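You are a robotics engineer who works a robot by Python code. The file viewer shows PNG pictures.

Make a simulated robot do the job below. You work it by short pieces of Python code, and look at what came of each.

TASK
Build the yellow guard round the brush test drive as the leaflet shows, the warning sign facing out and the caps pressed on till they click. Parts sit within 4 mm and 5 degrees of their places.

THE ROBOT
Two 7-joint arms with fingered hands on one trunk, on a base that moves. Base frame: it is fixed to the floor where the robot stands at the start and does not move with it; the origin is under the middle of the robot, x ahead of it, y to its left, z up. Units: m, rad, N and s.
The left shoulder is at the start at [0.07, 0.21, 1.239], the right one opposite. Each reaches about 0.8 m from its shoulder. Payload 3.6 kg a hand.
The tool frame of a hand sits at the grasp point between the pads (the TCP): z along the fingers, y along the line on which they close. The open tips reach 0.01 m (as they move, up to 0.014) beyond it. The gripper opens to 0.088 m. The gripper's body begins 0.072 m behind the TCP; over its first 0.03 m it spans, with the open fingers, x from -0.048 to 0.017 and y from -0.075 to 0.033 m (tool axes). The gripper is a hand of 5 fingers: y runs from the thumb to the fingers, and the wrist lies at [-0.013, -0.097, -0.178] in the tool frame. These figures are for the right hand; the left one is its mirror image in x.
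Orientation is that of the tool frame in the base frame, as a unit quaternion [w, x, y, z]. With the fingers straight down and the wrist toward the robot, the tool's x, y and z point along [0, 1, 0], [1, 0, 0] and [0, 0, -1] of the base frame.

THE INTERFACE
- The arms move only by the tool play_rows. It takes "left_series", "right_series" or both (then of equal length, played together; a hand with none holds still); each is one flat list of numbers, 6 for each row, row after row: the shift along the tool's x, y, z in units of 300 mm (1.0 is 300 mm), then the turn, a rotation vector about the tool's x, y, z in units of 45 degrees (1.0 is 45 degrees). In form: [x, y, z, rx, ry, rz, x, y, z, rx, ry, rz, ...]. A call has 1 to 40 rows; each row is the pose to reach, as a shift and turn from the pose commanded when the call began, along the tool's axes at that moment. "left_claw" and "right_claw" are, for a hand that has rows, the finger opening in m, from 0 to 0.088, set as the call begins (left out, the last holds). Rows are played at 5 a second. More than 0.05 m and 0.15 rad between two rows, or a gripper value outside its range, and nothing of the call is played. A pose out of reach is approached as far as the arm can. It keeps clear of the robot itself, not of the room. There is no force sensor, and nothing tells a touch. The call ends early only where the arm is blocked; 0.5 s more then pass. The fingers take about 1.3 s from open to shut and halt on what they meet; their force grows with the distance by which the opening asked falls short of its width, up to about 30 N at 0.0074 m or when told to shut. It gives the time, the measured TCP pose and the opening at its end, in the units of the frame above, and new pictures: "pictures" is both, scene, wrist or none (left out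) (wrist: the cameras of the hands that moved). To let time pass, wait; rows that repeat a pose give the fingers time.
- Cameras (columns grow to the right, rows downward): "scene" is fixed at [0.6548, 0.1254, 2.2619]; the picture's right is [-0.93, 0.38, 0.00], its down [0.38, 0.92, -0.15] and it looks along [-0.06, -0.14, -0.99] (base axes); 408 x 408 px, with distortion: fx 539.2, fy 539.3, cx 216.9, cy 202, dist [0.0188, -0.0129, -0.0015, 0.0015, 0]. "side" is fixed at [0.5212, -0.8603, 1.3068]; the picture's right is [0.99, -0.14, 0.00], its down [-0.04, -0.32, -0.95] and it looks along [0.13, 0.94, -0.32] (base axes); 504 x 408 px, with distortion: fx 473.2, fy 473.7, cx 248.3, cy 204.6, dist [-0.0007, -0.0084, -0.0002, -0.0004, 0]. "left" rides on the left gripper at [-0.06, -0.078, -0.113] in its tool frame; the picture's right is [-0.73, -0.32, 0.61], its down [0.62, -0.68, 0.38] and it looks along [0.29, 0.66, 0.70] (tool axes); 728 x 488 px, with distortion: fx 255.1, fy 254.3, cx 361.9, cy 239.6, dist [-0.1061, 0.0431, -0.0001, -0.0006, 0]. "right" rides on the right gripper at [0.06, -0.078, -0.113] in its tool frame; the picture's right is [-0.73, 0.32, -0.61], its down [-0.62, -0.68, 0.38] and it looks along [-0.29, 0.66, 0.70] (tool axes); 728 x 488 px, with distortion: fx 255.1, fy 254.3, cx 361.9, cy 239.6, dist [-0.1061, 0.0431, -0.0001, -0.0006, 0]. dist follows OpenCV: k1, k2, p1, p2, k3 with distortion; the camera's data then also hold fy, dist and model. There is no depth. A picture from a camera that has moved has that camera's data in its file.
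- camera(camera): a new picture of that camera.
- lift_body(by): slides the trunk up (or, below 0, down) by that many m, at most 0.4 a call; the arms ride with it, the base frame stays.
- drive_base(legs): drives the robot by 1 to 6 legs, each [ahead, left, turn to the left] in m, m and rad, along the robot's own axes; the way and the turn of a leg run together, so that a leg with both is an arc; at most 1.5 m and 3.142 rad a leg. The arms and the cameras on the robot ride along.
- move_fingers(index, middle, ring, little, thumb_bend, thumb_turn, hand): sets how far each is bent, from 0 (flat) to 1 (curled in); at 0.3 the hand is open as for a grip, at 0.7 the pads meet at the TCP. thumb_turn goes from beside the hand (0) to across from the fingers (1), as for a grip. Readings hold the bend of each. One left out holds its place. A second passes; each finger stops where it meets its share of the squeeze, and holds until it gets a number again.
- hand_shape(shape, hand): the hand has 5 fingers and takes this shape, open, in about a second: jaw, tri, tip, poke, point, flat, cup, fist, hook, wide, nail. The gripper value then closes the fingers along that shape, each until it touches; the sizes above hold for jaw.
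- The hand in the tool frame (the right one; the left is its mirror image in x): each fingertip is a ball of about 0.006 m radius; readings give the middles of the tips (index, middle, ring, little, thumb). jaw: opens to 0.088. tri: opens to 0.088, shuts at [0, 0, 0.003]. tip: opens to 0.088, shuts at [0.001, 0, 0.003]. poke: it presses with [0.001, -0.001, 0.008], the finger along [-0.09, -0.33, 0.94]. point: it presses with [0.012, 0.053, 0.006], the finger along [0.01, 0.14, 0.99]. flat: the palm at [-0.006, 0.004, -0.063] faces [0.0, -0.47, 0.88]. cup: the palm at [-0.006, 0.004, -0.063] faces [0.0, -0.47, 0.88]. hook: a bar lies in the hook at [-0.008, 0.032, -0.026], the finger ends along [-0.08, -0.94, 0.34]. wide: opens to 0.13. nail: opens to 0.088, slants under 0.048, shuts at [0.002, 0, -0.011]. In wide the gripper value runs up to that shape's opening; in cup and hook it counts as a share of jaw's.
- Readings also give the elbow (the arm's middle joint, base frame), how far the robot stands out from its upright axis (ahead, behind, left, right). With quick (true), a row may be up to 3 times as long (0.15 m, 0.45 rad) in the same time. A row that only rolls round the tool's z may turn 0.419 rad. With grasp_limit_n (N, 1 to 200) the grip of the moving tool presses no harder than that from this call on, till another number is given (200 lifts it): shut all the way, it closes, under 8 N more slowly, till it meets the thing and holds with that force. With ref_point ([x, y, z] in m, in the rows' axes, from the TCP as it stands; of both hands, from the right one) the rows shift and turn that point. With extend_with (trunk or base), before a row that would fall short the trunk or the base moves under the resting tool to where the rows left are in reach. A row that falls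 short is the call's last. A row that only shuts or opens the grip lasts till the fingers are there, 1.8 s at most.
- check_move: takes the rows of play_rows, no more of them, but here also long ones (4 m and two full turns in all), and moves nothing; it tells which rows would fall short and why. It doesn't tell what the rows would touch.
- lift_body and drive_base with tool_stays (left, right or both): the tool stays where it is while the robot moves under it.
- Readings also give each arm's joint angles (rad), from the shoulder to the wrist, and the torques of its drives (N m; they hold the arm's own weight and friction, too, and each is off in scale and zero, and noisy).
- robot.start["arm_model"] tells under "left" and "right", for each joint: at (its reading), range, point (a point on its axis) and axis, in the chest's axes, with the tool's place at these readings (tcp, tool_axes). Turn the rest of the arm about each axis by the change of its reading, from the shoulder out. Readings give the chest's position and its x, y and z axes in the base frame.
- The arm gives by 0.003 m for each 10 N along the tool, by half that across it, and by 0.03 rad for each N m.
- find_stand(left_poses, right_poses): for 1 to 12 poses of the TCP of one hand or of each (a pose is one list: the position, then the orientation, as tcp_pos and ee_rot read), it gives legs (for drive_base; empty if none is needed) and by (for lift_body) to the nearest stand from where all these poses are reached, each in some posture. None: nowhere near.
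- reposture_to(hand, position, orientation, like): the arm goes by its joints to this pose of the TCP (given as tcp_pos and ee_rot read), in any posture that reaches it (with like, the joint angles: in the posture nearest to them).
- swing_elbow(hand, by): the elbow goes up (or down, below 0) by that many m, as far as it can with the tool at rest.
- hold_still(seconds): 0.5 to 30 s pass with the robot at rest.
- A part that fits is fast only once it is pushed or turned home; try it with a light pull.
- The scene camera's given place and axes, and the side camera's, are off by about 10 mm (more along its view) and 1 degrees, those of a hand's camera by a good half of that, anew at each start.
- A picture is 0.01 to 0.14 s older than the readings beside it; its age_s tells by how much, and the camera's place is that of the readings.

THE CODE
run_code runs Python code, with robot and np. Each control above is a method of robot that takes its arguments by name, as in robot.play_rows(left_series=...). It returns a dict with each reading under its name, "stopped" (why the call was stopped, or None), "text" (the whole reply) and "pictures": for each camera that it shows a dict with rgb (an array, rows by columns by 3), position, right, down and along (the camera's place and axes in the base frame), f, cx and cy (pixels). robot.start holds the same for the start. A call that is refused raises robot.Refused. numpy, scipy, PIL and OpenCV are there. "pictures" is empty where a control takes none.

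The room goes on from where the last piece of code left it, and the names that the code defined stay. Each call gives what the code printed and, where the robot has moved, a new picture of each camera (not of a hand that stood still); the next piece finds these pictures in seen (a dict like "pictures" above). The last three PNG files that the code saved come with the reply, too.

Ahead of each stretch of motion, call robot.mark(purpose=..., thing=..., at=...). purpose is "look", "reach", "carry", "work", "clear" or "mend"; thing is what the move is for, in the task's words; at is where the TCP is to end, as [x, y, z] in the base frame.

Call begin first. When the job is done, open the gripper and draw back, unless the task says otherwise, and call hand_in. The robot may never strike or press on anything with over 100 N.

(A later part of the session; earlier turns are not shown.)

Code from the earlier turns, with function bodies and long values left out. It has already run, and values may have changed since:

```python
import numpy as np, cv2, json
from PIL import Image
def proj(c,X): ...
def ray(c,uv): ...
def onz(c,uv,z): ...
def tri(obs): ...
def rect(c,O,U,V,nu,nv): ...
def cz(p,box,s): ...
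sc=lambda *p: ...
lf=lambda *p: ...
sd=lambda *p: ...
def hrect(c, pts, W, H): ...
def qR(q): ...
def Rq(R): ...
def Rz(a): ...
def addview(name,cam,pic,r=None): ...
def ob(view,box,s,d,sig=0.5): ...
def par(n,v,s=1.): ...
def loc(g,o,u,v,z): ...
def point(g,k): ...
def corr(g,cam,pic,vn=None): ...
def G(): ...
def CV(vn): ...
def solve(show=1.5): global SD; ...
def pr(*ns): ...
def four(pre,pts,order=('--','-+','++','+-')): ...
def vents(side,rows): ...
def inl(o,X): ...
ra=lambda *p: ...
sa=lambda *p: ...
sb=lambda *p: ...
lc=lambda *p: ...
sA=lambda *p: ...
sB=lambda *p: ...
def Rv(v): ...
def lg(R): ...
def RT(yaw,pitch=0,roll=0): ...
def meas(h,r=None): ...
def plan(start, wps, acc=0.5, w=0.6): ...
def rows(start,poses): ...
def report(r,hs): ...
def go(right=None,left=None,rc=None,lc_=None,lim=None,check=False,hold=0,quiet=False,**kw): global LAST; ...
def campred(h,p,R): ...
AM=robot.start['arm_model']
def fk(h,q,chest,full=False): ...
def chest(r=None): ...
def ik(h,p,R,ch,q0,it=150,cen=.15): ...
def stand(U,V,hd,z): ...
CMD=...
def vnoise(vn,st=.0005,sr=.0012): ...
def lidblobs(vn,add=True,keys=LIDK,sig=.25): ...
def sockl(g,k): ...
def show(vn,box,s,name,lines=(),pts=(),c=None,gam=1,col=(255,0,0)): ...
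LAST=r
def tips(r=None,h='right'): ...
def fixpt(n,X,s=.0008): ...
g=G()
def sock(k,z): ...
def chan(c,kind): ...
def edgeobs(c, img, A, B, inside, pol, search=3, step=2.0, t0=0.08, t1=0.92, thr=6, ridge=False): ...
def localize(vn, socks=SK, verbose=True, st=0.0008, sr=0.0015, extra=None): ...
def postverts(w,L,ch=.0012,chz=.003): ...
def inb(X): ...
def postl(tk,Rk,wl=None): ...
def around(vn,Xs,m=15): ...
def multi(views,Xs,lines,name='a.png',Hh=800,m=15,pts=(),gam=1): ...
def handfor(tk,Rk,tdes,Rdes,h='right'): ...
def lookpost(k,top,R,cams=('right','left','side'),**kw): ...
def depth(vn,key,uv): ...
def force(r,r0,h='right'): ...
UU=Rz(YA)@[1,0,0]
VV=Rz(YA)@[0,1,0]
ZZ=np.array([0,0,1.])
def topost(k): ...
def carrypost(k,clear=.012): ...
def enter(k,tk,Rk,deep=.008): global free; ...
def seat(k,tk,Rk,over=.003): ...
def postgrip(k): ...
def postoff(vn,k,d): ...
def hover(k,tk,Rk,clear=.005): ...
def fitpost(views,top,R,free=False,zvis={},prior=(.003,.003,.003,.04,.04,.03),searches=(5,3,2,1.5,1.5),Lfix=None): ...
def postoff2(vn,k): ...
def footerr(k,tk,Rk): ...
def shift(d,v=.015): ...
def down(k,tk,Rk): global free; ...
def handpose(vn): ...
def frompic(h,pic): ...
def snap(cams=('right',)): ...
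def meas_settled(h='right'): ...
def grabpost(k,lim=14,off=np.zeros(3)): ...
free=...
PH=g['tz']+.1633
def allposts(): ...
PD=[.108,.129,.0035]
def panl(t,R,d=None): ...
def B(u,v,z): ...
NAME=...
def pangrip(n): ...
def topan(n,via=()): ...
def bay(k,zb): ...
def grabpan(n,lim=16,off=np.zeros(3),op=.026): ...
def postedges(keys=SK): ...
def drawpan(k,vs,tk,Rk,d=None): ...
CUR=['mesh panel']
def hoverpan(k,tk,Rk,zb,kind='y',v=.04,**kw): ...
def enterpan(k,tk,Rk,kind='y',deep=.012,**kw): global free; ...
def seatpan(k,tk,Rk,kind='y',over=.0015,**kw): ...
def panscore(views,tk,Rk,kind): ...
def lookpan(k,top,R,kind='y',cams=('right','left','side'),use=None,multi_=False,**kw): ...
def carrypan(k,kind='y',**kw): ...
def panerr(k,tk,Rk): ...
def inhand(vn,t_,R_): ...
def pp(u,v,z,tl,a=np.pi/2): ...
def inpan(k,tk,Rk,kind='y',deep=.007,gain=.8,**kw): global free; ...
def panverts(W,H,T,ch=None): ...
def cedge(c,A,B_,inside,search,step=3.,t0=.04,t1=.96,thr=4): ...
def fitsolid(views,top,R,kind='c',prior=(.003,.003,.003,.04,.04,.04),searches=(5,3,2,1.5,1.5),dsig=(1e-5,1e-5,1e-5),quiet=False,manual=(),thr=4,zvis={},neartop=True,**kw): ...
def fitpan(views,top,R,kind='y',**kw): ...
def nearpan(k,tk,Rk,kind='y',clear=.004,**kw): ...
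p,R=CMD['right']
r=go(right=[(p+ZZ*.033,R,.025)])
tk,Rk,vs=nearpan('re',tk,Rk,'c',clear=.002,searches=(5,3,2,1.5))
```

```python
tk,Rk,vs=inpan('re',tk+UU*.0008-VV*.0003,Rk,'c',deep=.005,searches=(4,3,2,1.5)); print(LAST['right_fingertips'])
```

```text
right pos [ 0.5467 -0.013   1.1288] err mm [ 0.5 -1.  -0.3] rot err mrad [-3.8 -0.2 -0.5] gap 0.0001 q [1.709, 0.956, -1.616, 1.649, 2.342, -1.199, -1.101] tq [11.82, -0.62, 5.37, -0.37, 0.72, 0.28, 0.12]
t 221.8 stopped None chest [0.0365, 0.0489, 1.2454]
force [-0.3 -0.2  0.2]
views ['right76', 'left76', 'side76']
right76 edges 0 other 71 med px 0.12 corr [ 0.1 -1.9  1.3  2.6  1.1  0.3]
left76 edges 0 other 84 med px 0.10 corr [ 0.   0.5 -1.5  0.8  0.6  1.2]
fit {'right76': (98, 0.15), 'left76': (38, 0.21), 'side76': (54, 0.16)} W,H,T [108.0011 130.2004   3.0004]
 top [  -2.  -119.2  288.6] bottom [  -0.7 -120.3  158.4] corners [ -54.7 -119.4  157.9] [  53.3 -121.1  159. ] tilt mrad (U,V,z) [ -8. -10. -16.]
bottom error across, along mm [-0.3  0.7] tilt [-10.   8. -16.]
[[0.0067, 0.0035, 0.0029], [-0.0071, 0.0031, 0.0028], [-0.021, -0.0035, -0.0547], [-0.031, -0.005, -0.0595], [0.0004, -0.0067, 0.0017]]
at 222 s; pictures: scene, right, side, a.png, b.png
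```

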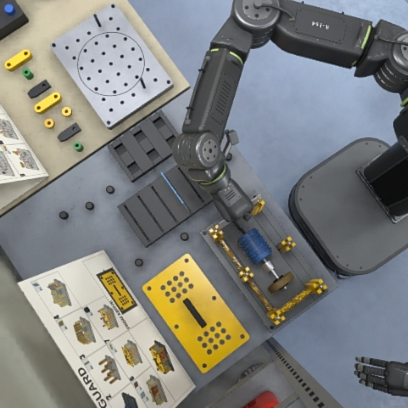

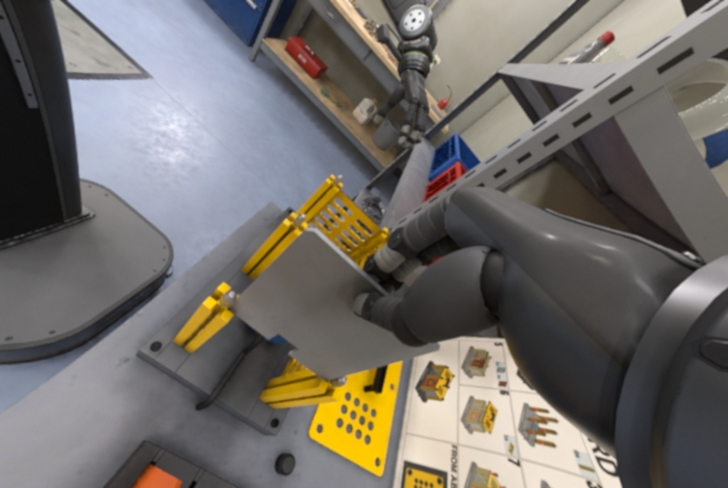

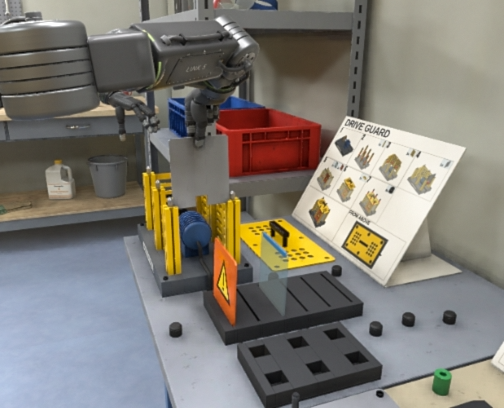

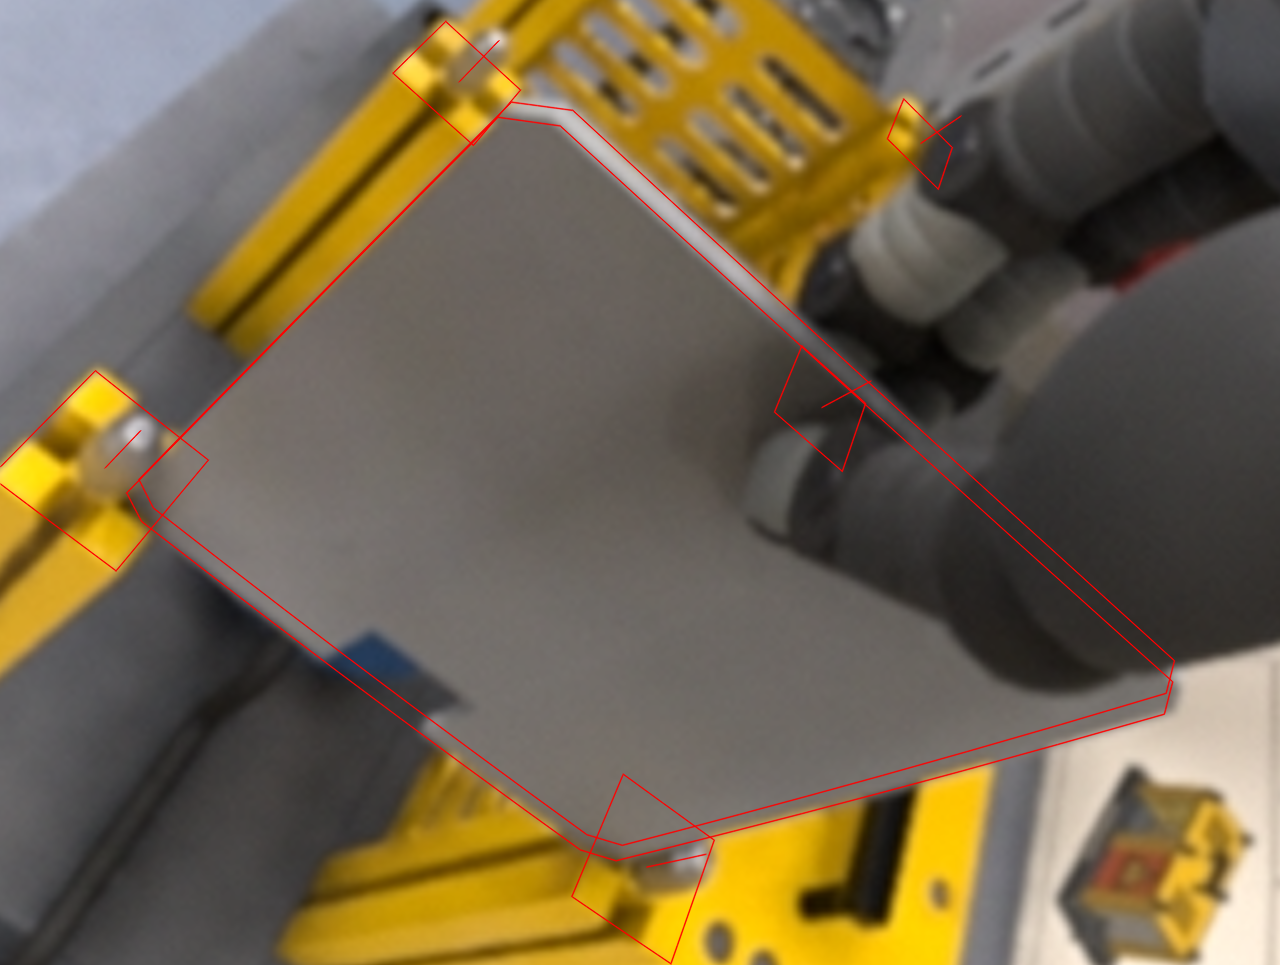

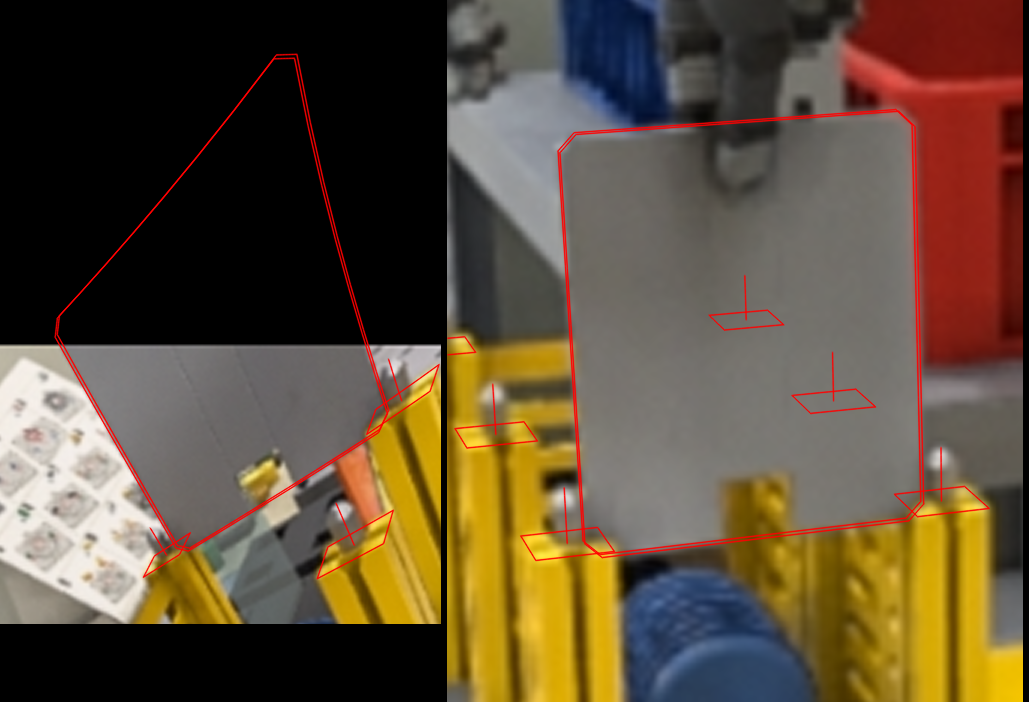

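```python
def seatpan(k,tk,Rk,kind='y',over=.0015,op=.04,**kw):
    top,Rp=bay(k,g['bz']); pn,Rn=CMD['right']; d=top-tk; d[:2]*=.7
    robot.mark(purpose='work',thing=CUR[0],at=(pn+d).tolist())
    r=go(right=[(pn+d*[.3,.3,.1],Rn,.02),(pn+d*[.6,.6,.3],Rn,.05),(pn+d+ZZ*.012,Rn,.065),(pn+d-ZZ*over,Rn,.02)]); print('force',force(r,free),'dz',np.round((meas('right')[0]-CMD['right'][0])*1e3,1))
    vs=snap(('right',)); localize(vs[0],socks=[],extra=postedges()); show(vs[0],(180,170,470,420),4,'c.png',lines=panl(top,Rp))
    if (meas('right')[0]-CMD['right'][0])[2]>.005: print('not down'); return
    return vs
def letgo(k,kind,op=.04,**kw):
    pn,Rn=CMD['right']; top,Rp=bay(k,g['bz'])
    robot.mark(purpose='clear',thing=CUR[0],at=(pn+ZZ*.08).tolist())
    r=go(right=[(pn,Rn,.005)],rc=op)
    return lookpan(k,top,Rp,kind,**kw)
out=seatpan('re',tk,Rk,'c')
```

```text
right pos [ 0.5473 -0.0127  1.0026] err mm [-0.4 -0.5  1.9] rot err mrad [-3.8 -0.4  1.4] gap 0.0001 q [1.487, 0.935, -1.698, 1.618, 2.283, -1.011, -1.293] tq [10.72, -0.2, 4.62, 0.5, 0.33, 0.06, 0.11]
t 225.4 stopped None chest [0.0357, 0.0484, 1.2434]
force [-1.2 -0.3 -2.2] dz [-0.4 -0.5  1.9]
views ['right77']
right77 edges 0 other 80 med px 0.11 corr [-0.1 -2.7  1.3  2.1  1.2  0.5]
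at 225 s; pictures: scene, right, side, c.png
```

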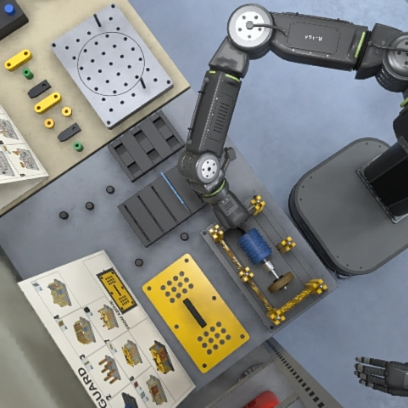

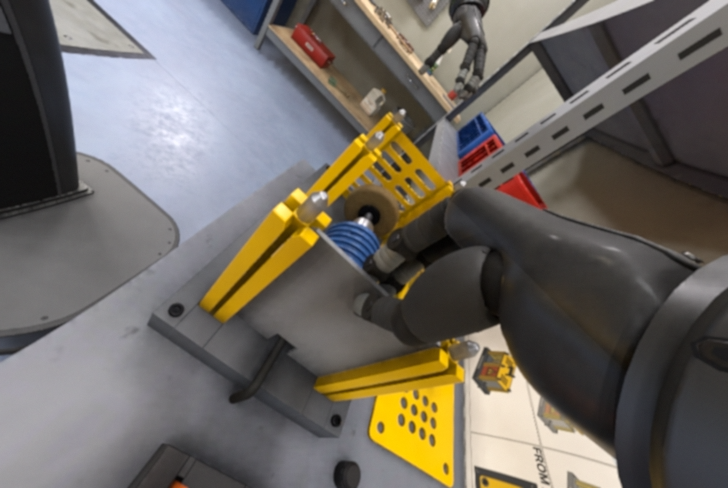

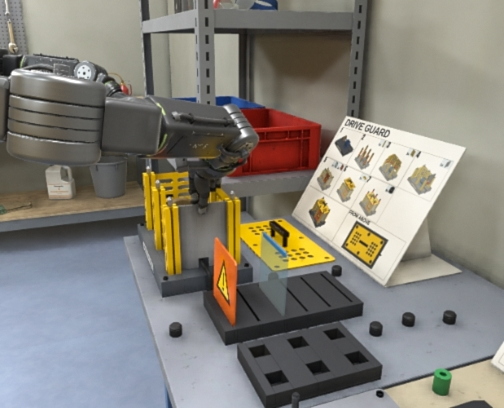

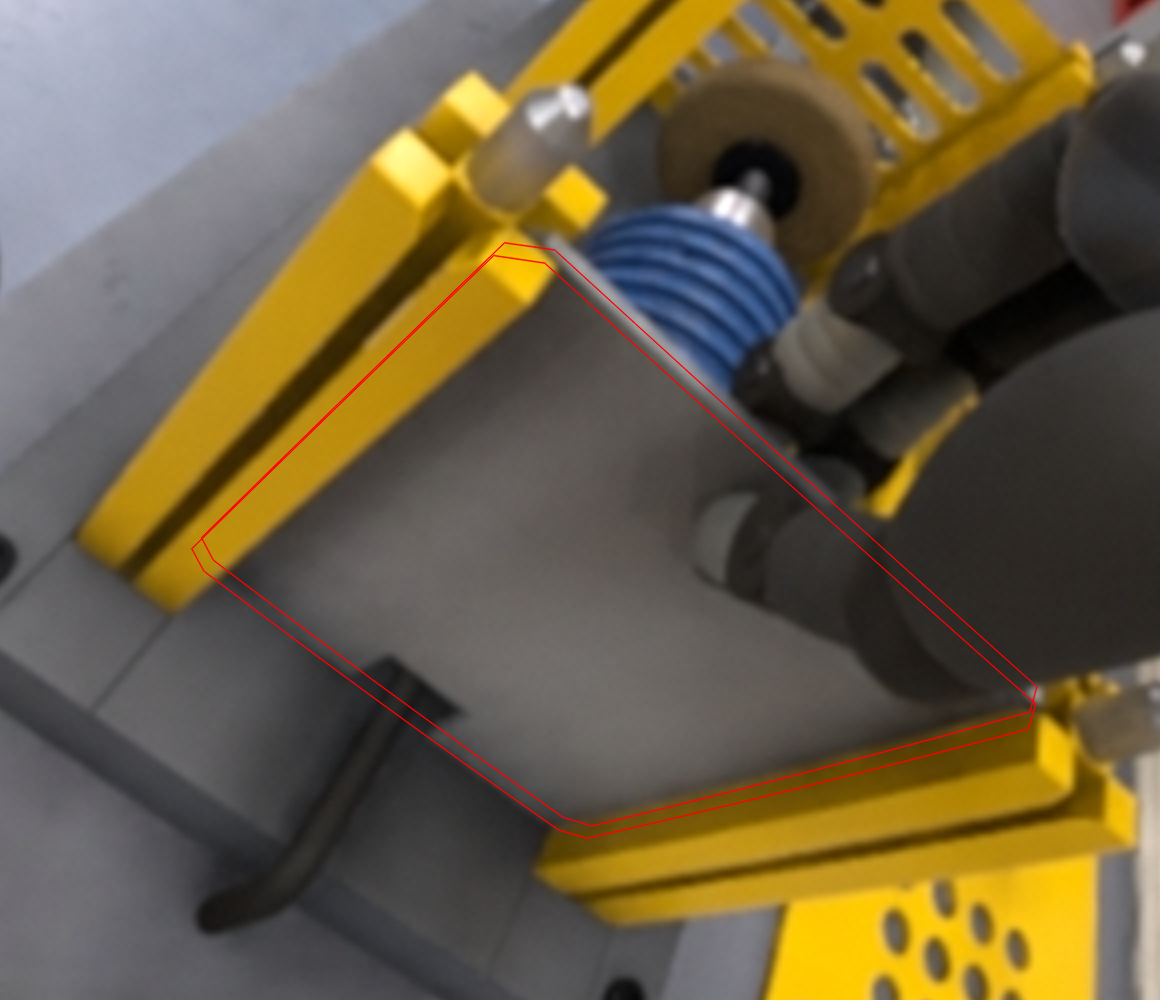

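```python
out=letgo('re','c',prior=(.001,.001,.003,.005,.005,.01),searches=(3,2,1.5))
```

```text
right pos [ 0.548  -0.0115  1.0013] err mm [0.3 0.7 0.6] rot err mrad [-3.8 -0.2 -0.5] gap 0.0403 q [1.485, 0.935, -1.698, 1.618, 2.283, -1.009, -1.293] tq [12.01, 0.09, 5.05, 0.42, 0.6, 0.18, 0.12]
t 227.3 stopped None chest [0.0356, 0.0484, 1.2434]
views ['right78', 'left78', 'side78']
right78 edges 0 other 53 med px 0.10 corr [-1.  -2.8  2.2  2.9 -0.7  1.3]
left78 edges 0 other 78 med px 0.10 corr [ 0.   0.5 -1.5  0.8  0.5  1.4]
fit {'right78': (35, 0.09), 'left78': (55, 0.2), 'side78': (31, 0.21)} W,H,T [107.9992 130.1999   2.9996]
 top [  -0.9 -118.8  160.6] bottom [  -1.3 -119.2   30.4] corners [ -55.3 -118.5   30.5] [  52.7 -119.9   30.2] tilt mrad (U,V,z) [ -3.   3. -13.]
at 227 s; pictures: scene, right, side, a.png, b.png
```

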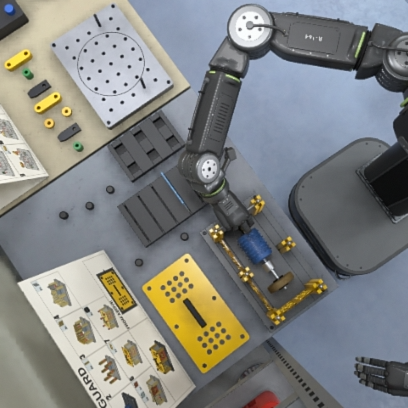

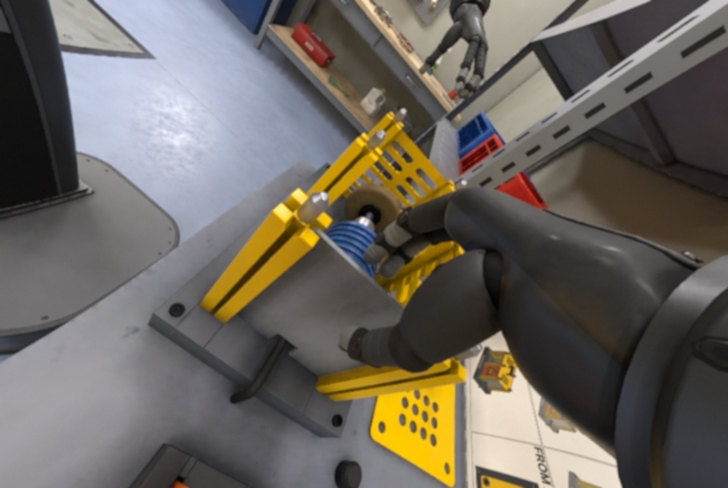

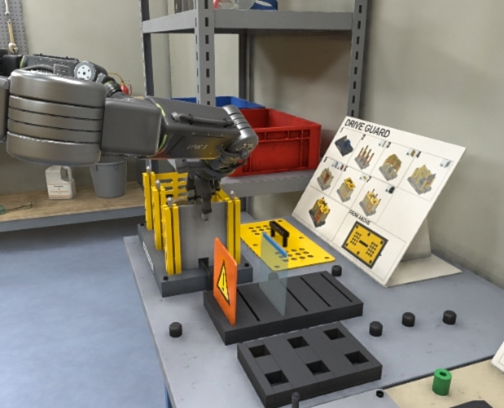

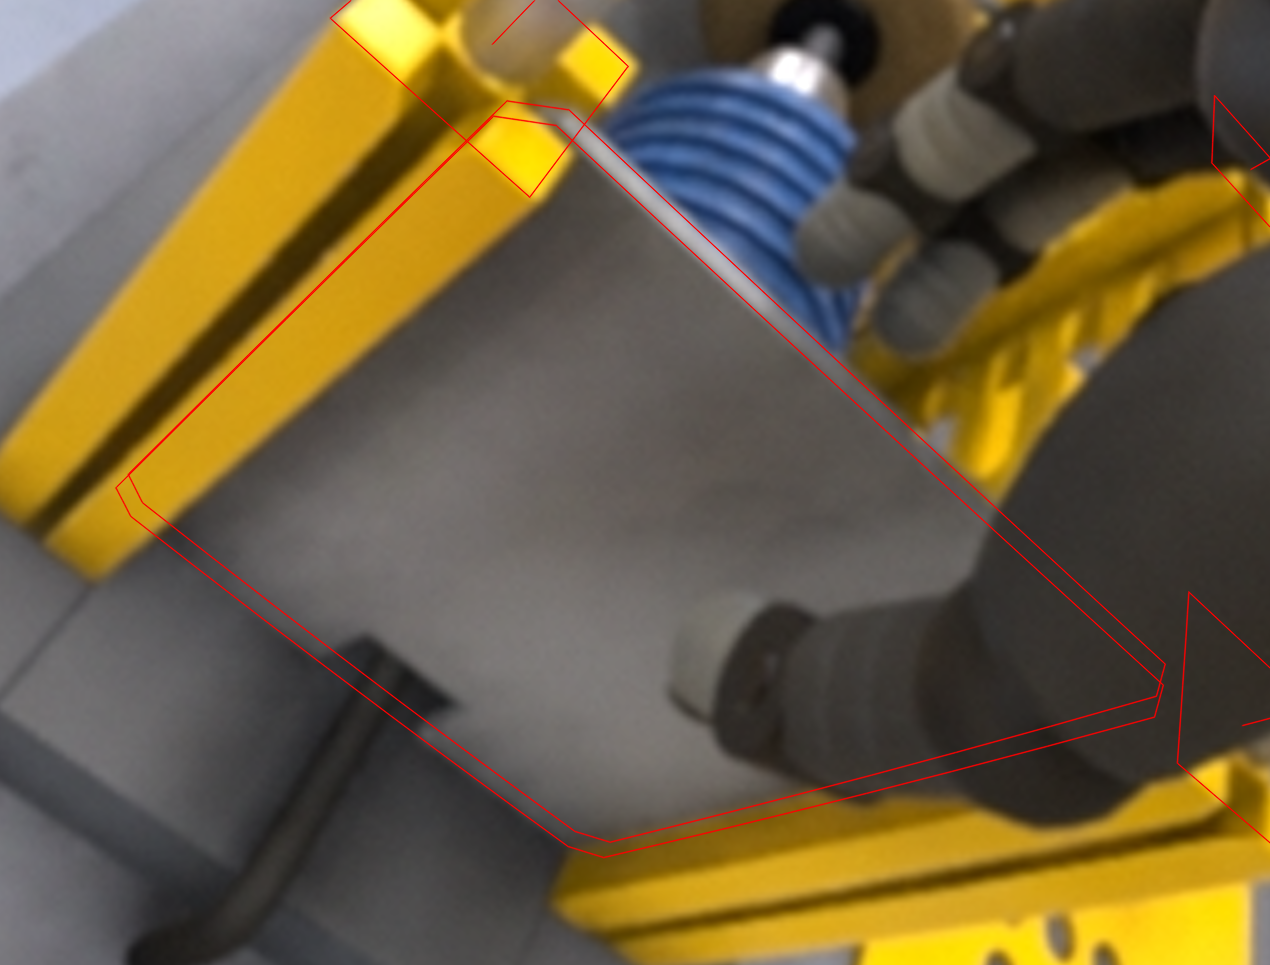

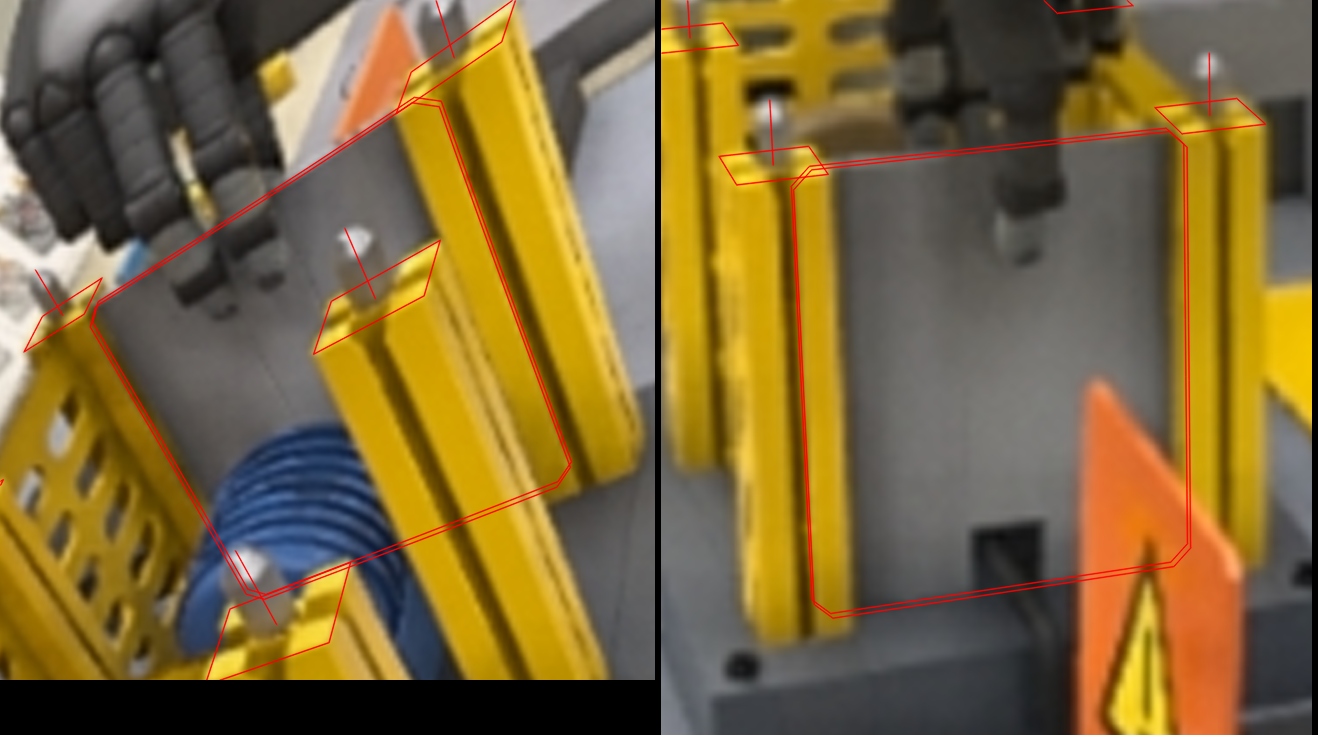

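```python
CUR[0]=NAME['win']
vs=topan('win')
```

```text
22 rows every row is in reach
right fingertips at the last pose, as now bent (base frame): [[0.687, -0.129, 1.012], [0.69, -0.143, 1.012], [0.662, -0.163, 1.062], [0.663, -0.173, 1.067], [0.636, -0.147, 1.013]]
right pos [ 0.6625 -0.1409  1.0163] err mm [-0.5  0.6  1.2] rot err mrad [-1.6  1.2  1.1] gap 0.0399 q [1.82, 1.073, -2.049, 1.747, 1.154, -0.806, 0.859] tq [10.83, -1.56, 5.1, -0.26, -0.28, 0.37, 0.13]
t 232.3 stopped None chest [0.0355, 0.0481, 1.2439]
views ['right79']
at 232 s; pictures: scene, right, side, a.png
```

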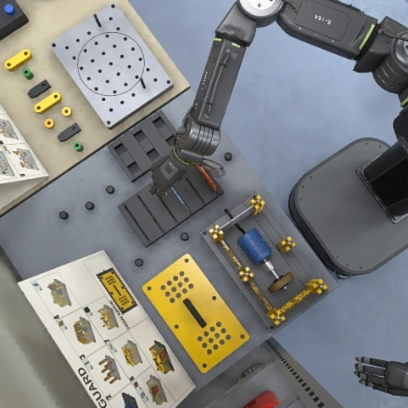

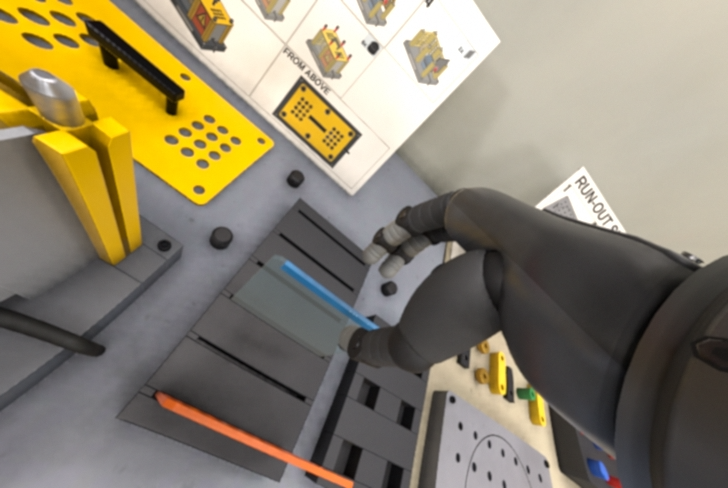

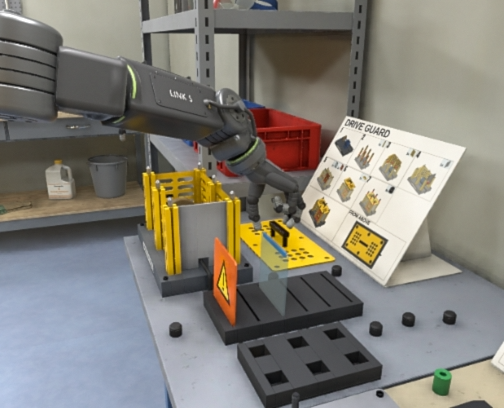

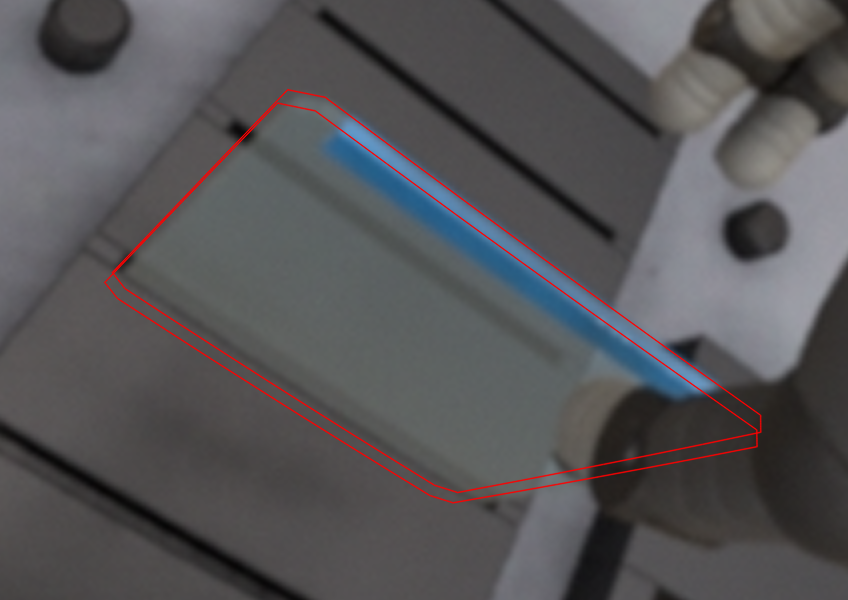

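```python
grabpan('win',op=.026,lim=18)
```

```text
right pos [ 0.6619 -0.1414  0.976 ] err mm [-1.8  0.   0.9] rot err mrad [-1.6  1.2  1.1] gap 0.0256 q [1.761, 1.042, -2.103, 1.717, 1.066, -0.717, 0.941] tq [11.01, -1.62, 4.79, -0.42, -0.21, 0.35, 0.11]
t 233.9 stopped None chest [0.0371, 0.0496, 1.2408]
right pos [ 0.6599 -0.1409  0.9746] err mm [-3.8  0.5 -0.5] rot err mrad [-1.6  1.2  1.1] gap 0.0012 q [1.761, 1.04, -2.103, 1.717, 1.065, -0.717, 0.942] tq [11.48, -1.06, 5.17, 0.01, -0.3, 0.29, 0.14]
t 235.5 stopped None chest [0.0374, 0.0496, 1.2407]
[[0.008, 0.004, 0.0036], [-0.0098, 0.0035, 0.0017], [-0.0215, -0.0067, -0.048], [-0.03, -0.007, -0.0531], [0.0003, -0.0058, 0.0016]]
off target mm (U,V,z) [-2.9  1.3 -0.5]
views ['right80', 'side80']
at 236 s; pictures: scene, right, side, c.png
```

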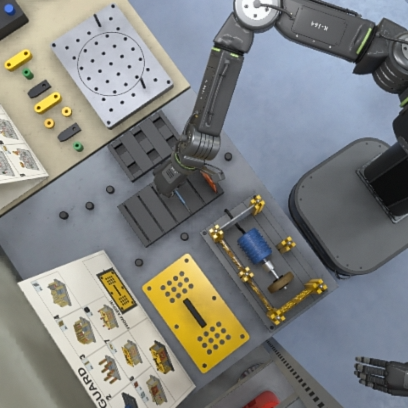

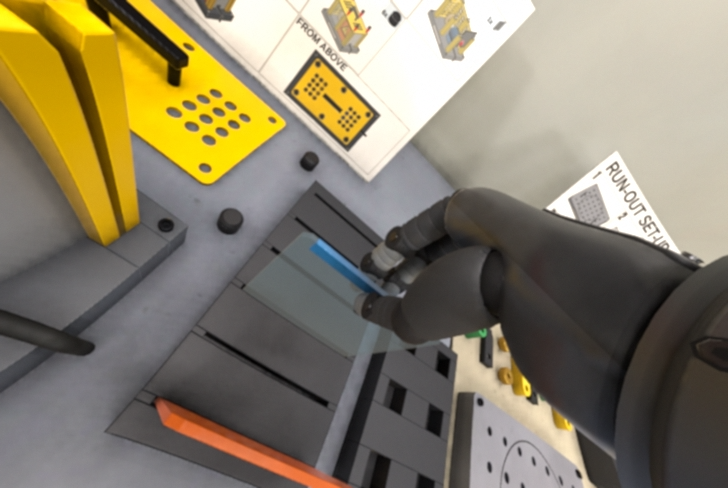

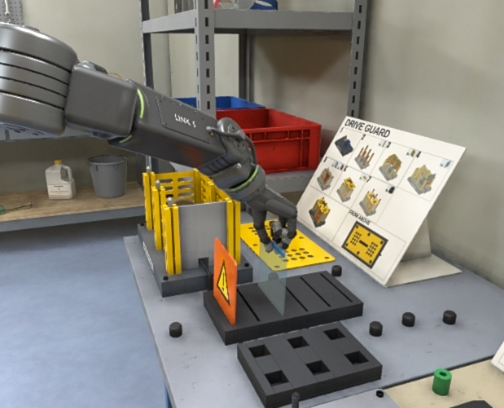

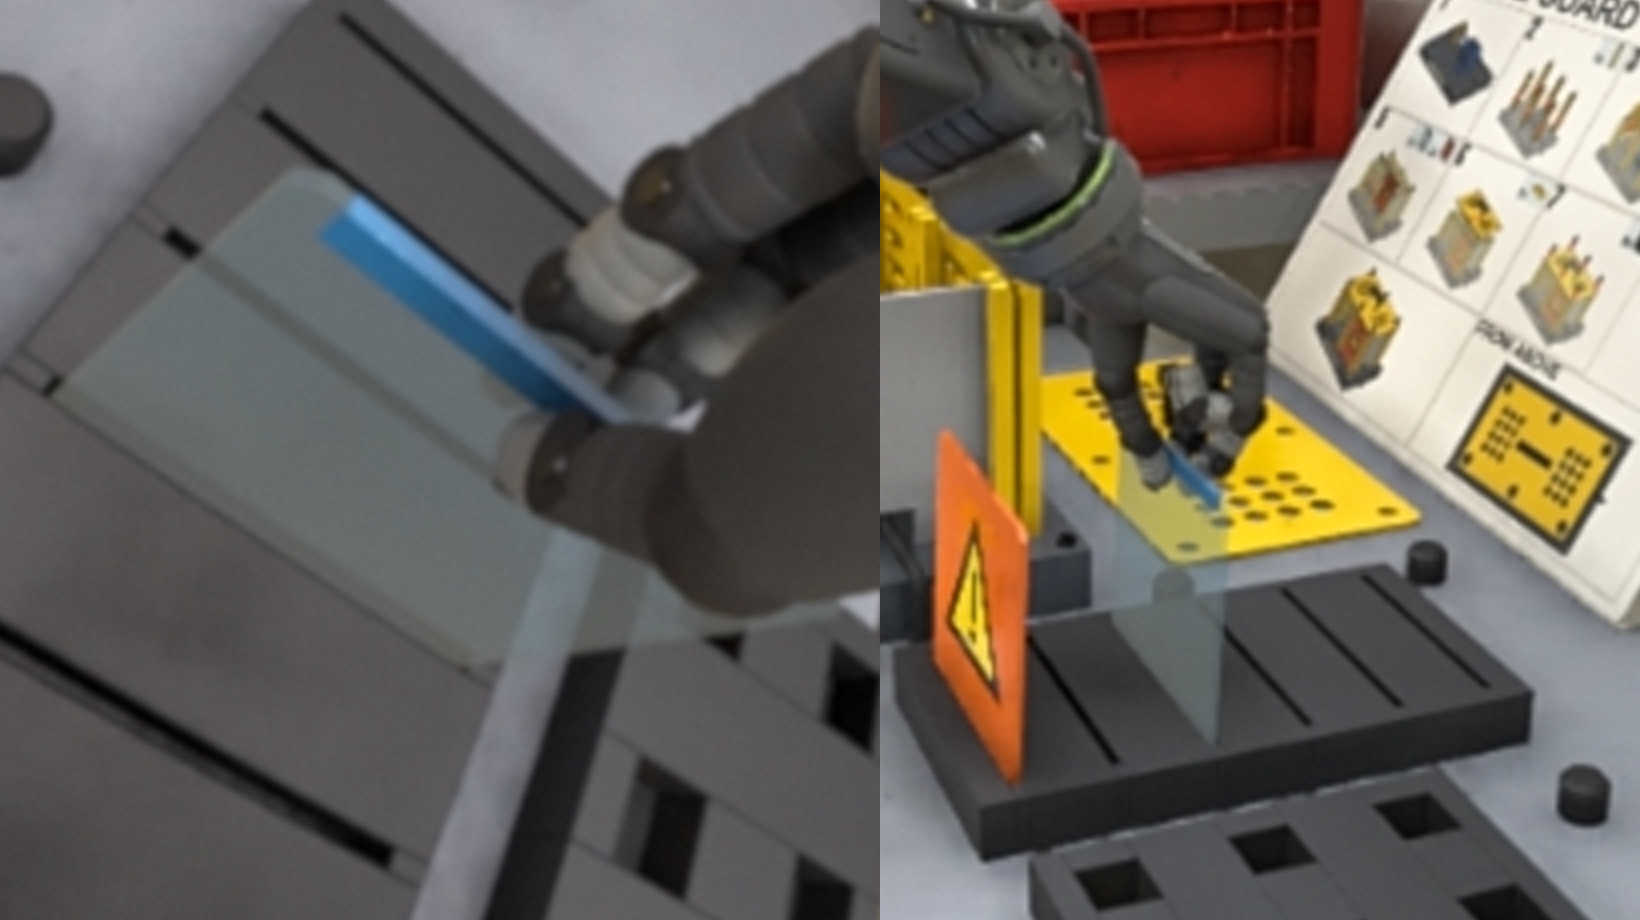

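```python
out=carrypan('fl','c')
if out: tk,Rk,vs=out; panerr('fl',tk,Rk)
```

```text
20 rows every row is in reach
right fingertips at the last pose, as now bent (base frame): [[0.455, 0.159, 1.156], [0.461, 0.142, 1.157], [0.452, 0.127, 1.206], [0.454, 0.118, 1.212], [0.448, 0.148, 1.157]]
right pos [0.4551 0.15   1.1566] err mm [ 1.3  0.4 -2.3] rot err mrad [-4.6  3.1 -1.4] gap 0.0 q [2.265, 0.342, -1.913, 2.162, 1.321, -1.197, 1.744] tq [10.05, 0.79, 3.95, -2.28, -0.52, 0.02, 0.09]
t 240.3 stopped None chest [0.0367, 0.0506, 1.2421]
[[0.008, 0.004, 0.0036], [-0.0065, 0.0042, 0.0024], [-0.0216, -0.0043, -0.0545], [-0.0305, -0.0053, -0.059], [0.001, -0.0061, 0.0024]]
views ['right81', 'left81', 'side81']
right81 edges 0 other 59 med px 0.10 corr [-0.4 -0.3 -1.1 -0.4 -0.   0.7]
left81 edges 0 other 79 med px 0.15 corr [-0.8  0.1 -0.5  2.  -0.2  1.5]
scores [461, 717, 385, 570, 760, 972, 540, 743, 668]
fit {'right81': (100, 0.16), 'left81': (54, 0.18), 'side81': (32, 0.37)} W,H,T [108.0007 130.2001   3.0014]
 top [-56.9  61.  316.3] bottom [-63.9  61.5 186.3] corners [-73.5 114.7 187. ] [-54.3   8.4 185.6] tilt mrad (U,V,z) [  9.  53. 178.]
bottom error across, along mm [-3.9  1.5] tilt [  9.  53. 178.]
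at 240 s; pictures: scene, right, side, a.png, b.png
```

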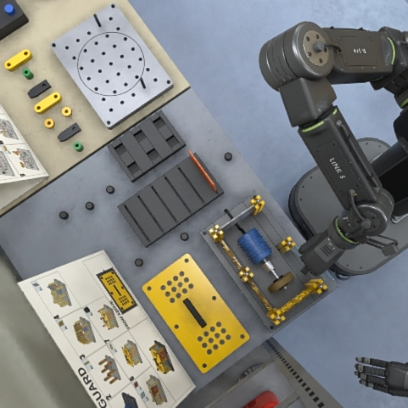

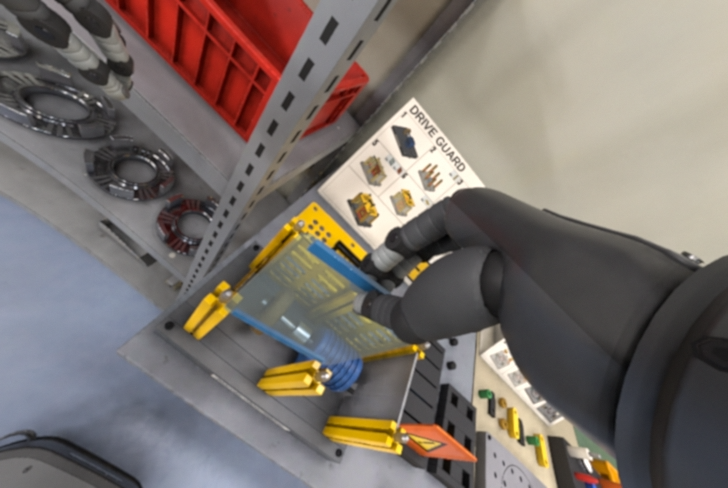

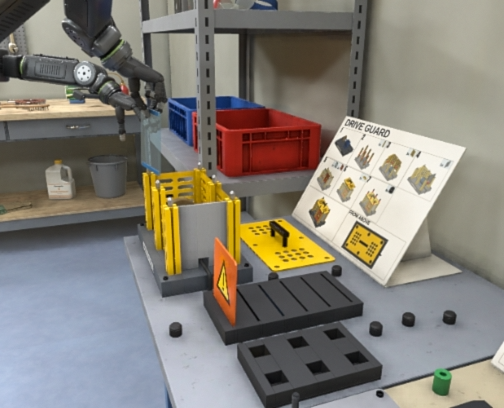

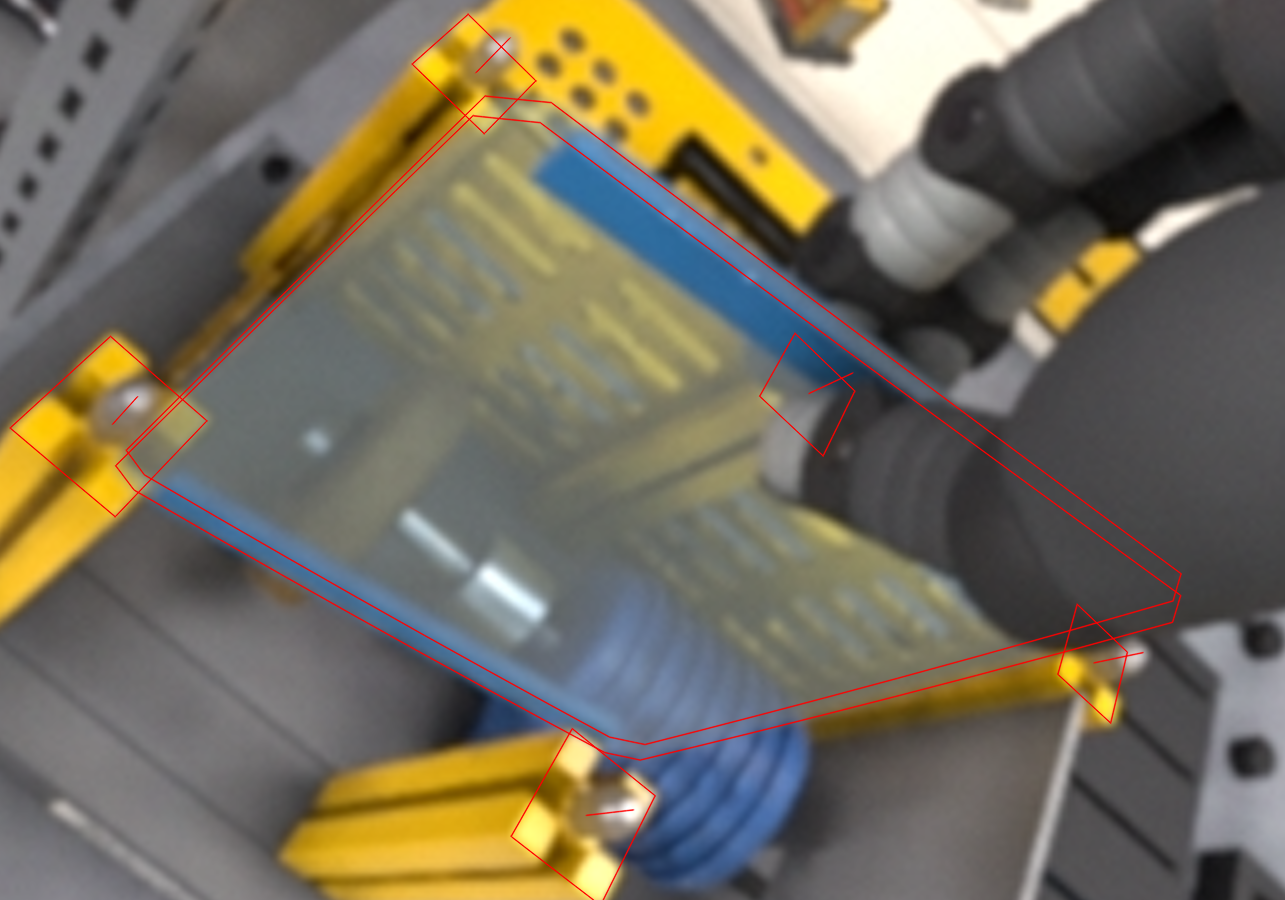

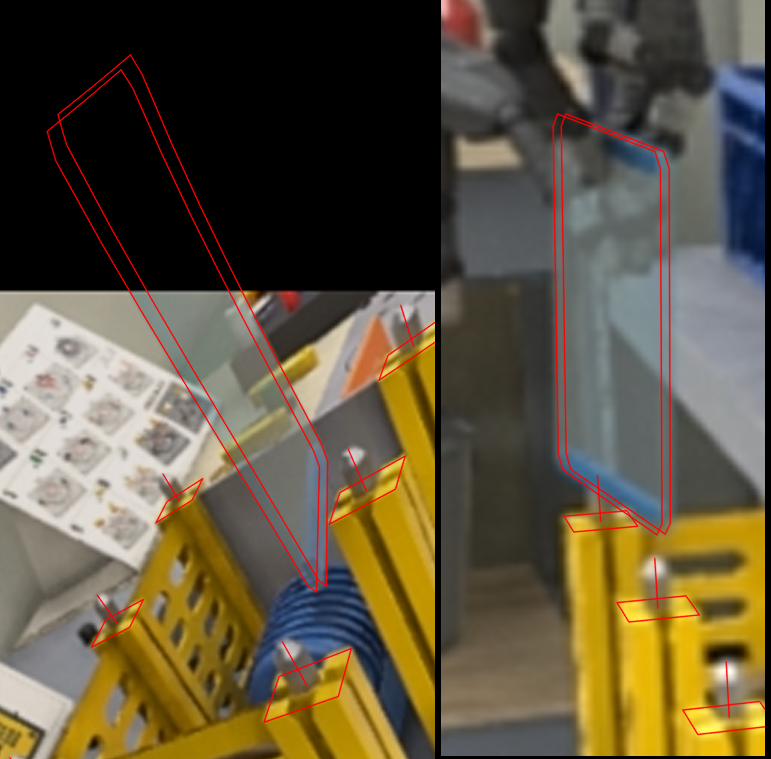

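```python
print(AM['right']['range'])
top,Rp=bay('fl',PH+.021); pn,Rn=handfor(tk,Rk,top,Rp)
r=go(right=[(pn,Rn,.04),(pn-ZZ*.155,Rn,.1)],check=True)
if 'every row is in reach' in r['text']:
    tk,Rk,vs=hoverpan('fl',tk,Rk,PH+.021,'c',searches=(5,3,2,1.5)); panerr('fl',tk,Rk)
```

```text
[[-1.15192, 2.96706], [-0.40143, 2.56563], [-2.56563, 2.56563], [0.03491, 2.51327], [-2.86234, 2.86234], [-1.41372, 1.41372], [-3.00197, 3.00197]]
11 rows every row is in reach
right fingertips at the last pose, as now bent (base frame): [[0.454, 0.157, 1.0], [0.457, 0.142, 1.0], [0.444, 0.126, 1.056], [0.444, 0.116, 1.06], [0.446, 0.148, 0.999]]
right pos [0.4514 0.1485 1.1562] err mm [-0.1  0.7 -1. ] rot err mrad [ 6.3  2.4 -1.2] gap 0.0 q [2.407, 0.216, -2.014, 2.169, 1.372, -1.199, 1.988] tq [10.24, 0.88, 3.35, -2.76, -0.42, -0.22, 0.14]
t 241.3 stopped None chest [0.0369, 0.052, 1.2423]
[[0.008, 0.004, 0.0036], [-0.0065, 0.0042, 0.0024]] [0.001, -0.0061, 0.0024]
views ['right82', 'left82', 'side82']
right82 edges 0 other 64 med px 0.13 corr [ 0.5  0.7 -0.5  0.5 -0.5 -0.8]
left82 edges 0 other 79 med px 0.09 corr [ 0.4 -0.4 -0.5  1.   0.2  0.5]
fit {'right82': (102, 0.13), 'left82': (58, 0.24), 'side82': (27, 0.21)} W,H,T [108.0003 130.1996   3.0003]
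 top [-60.7  59.9 315.3] bottom [-59.3  60.8 185.1] corners [-57.1 114.8 185.5] [-61.5   6.8 184.7] tilt mrad (U,V,z) [  7. -11. -41.]
bottom error across, along mm [0.7 0.8] tilt [  7. -11. -41.]
at 241 s; pictures: scene, right, side, a.png, b.png
```

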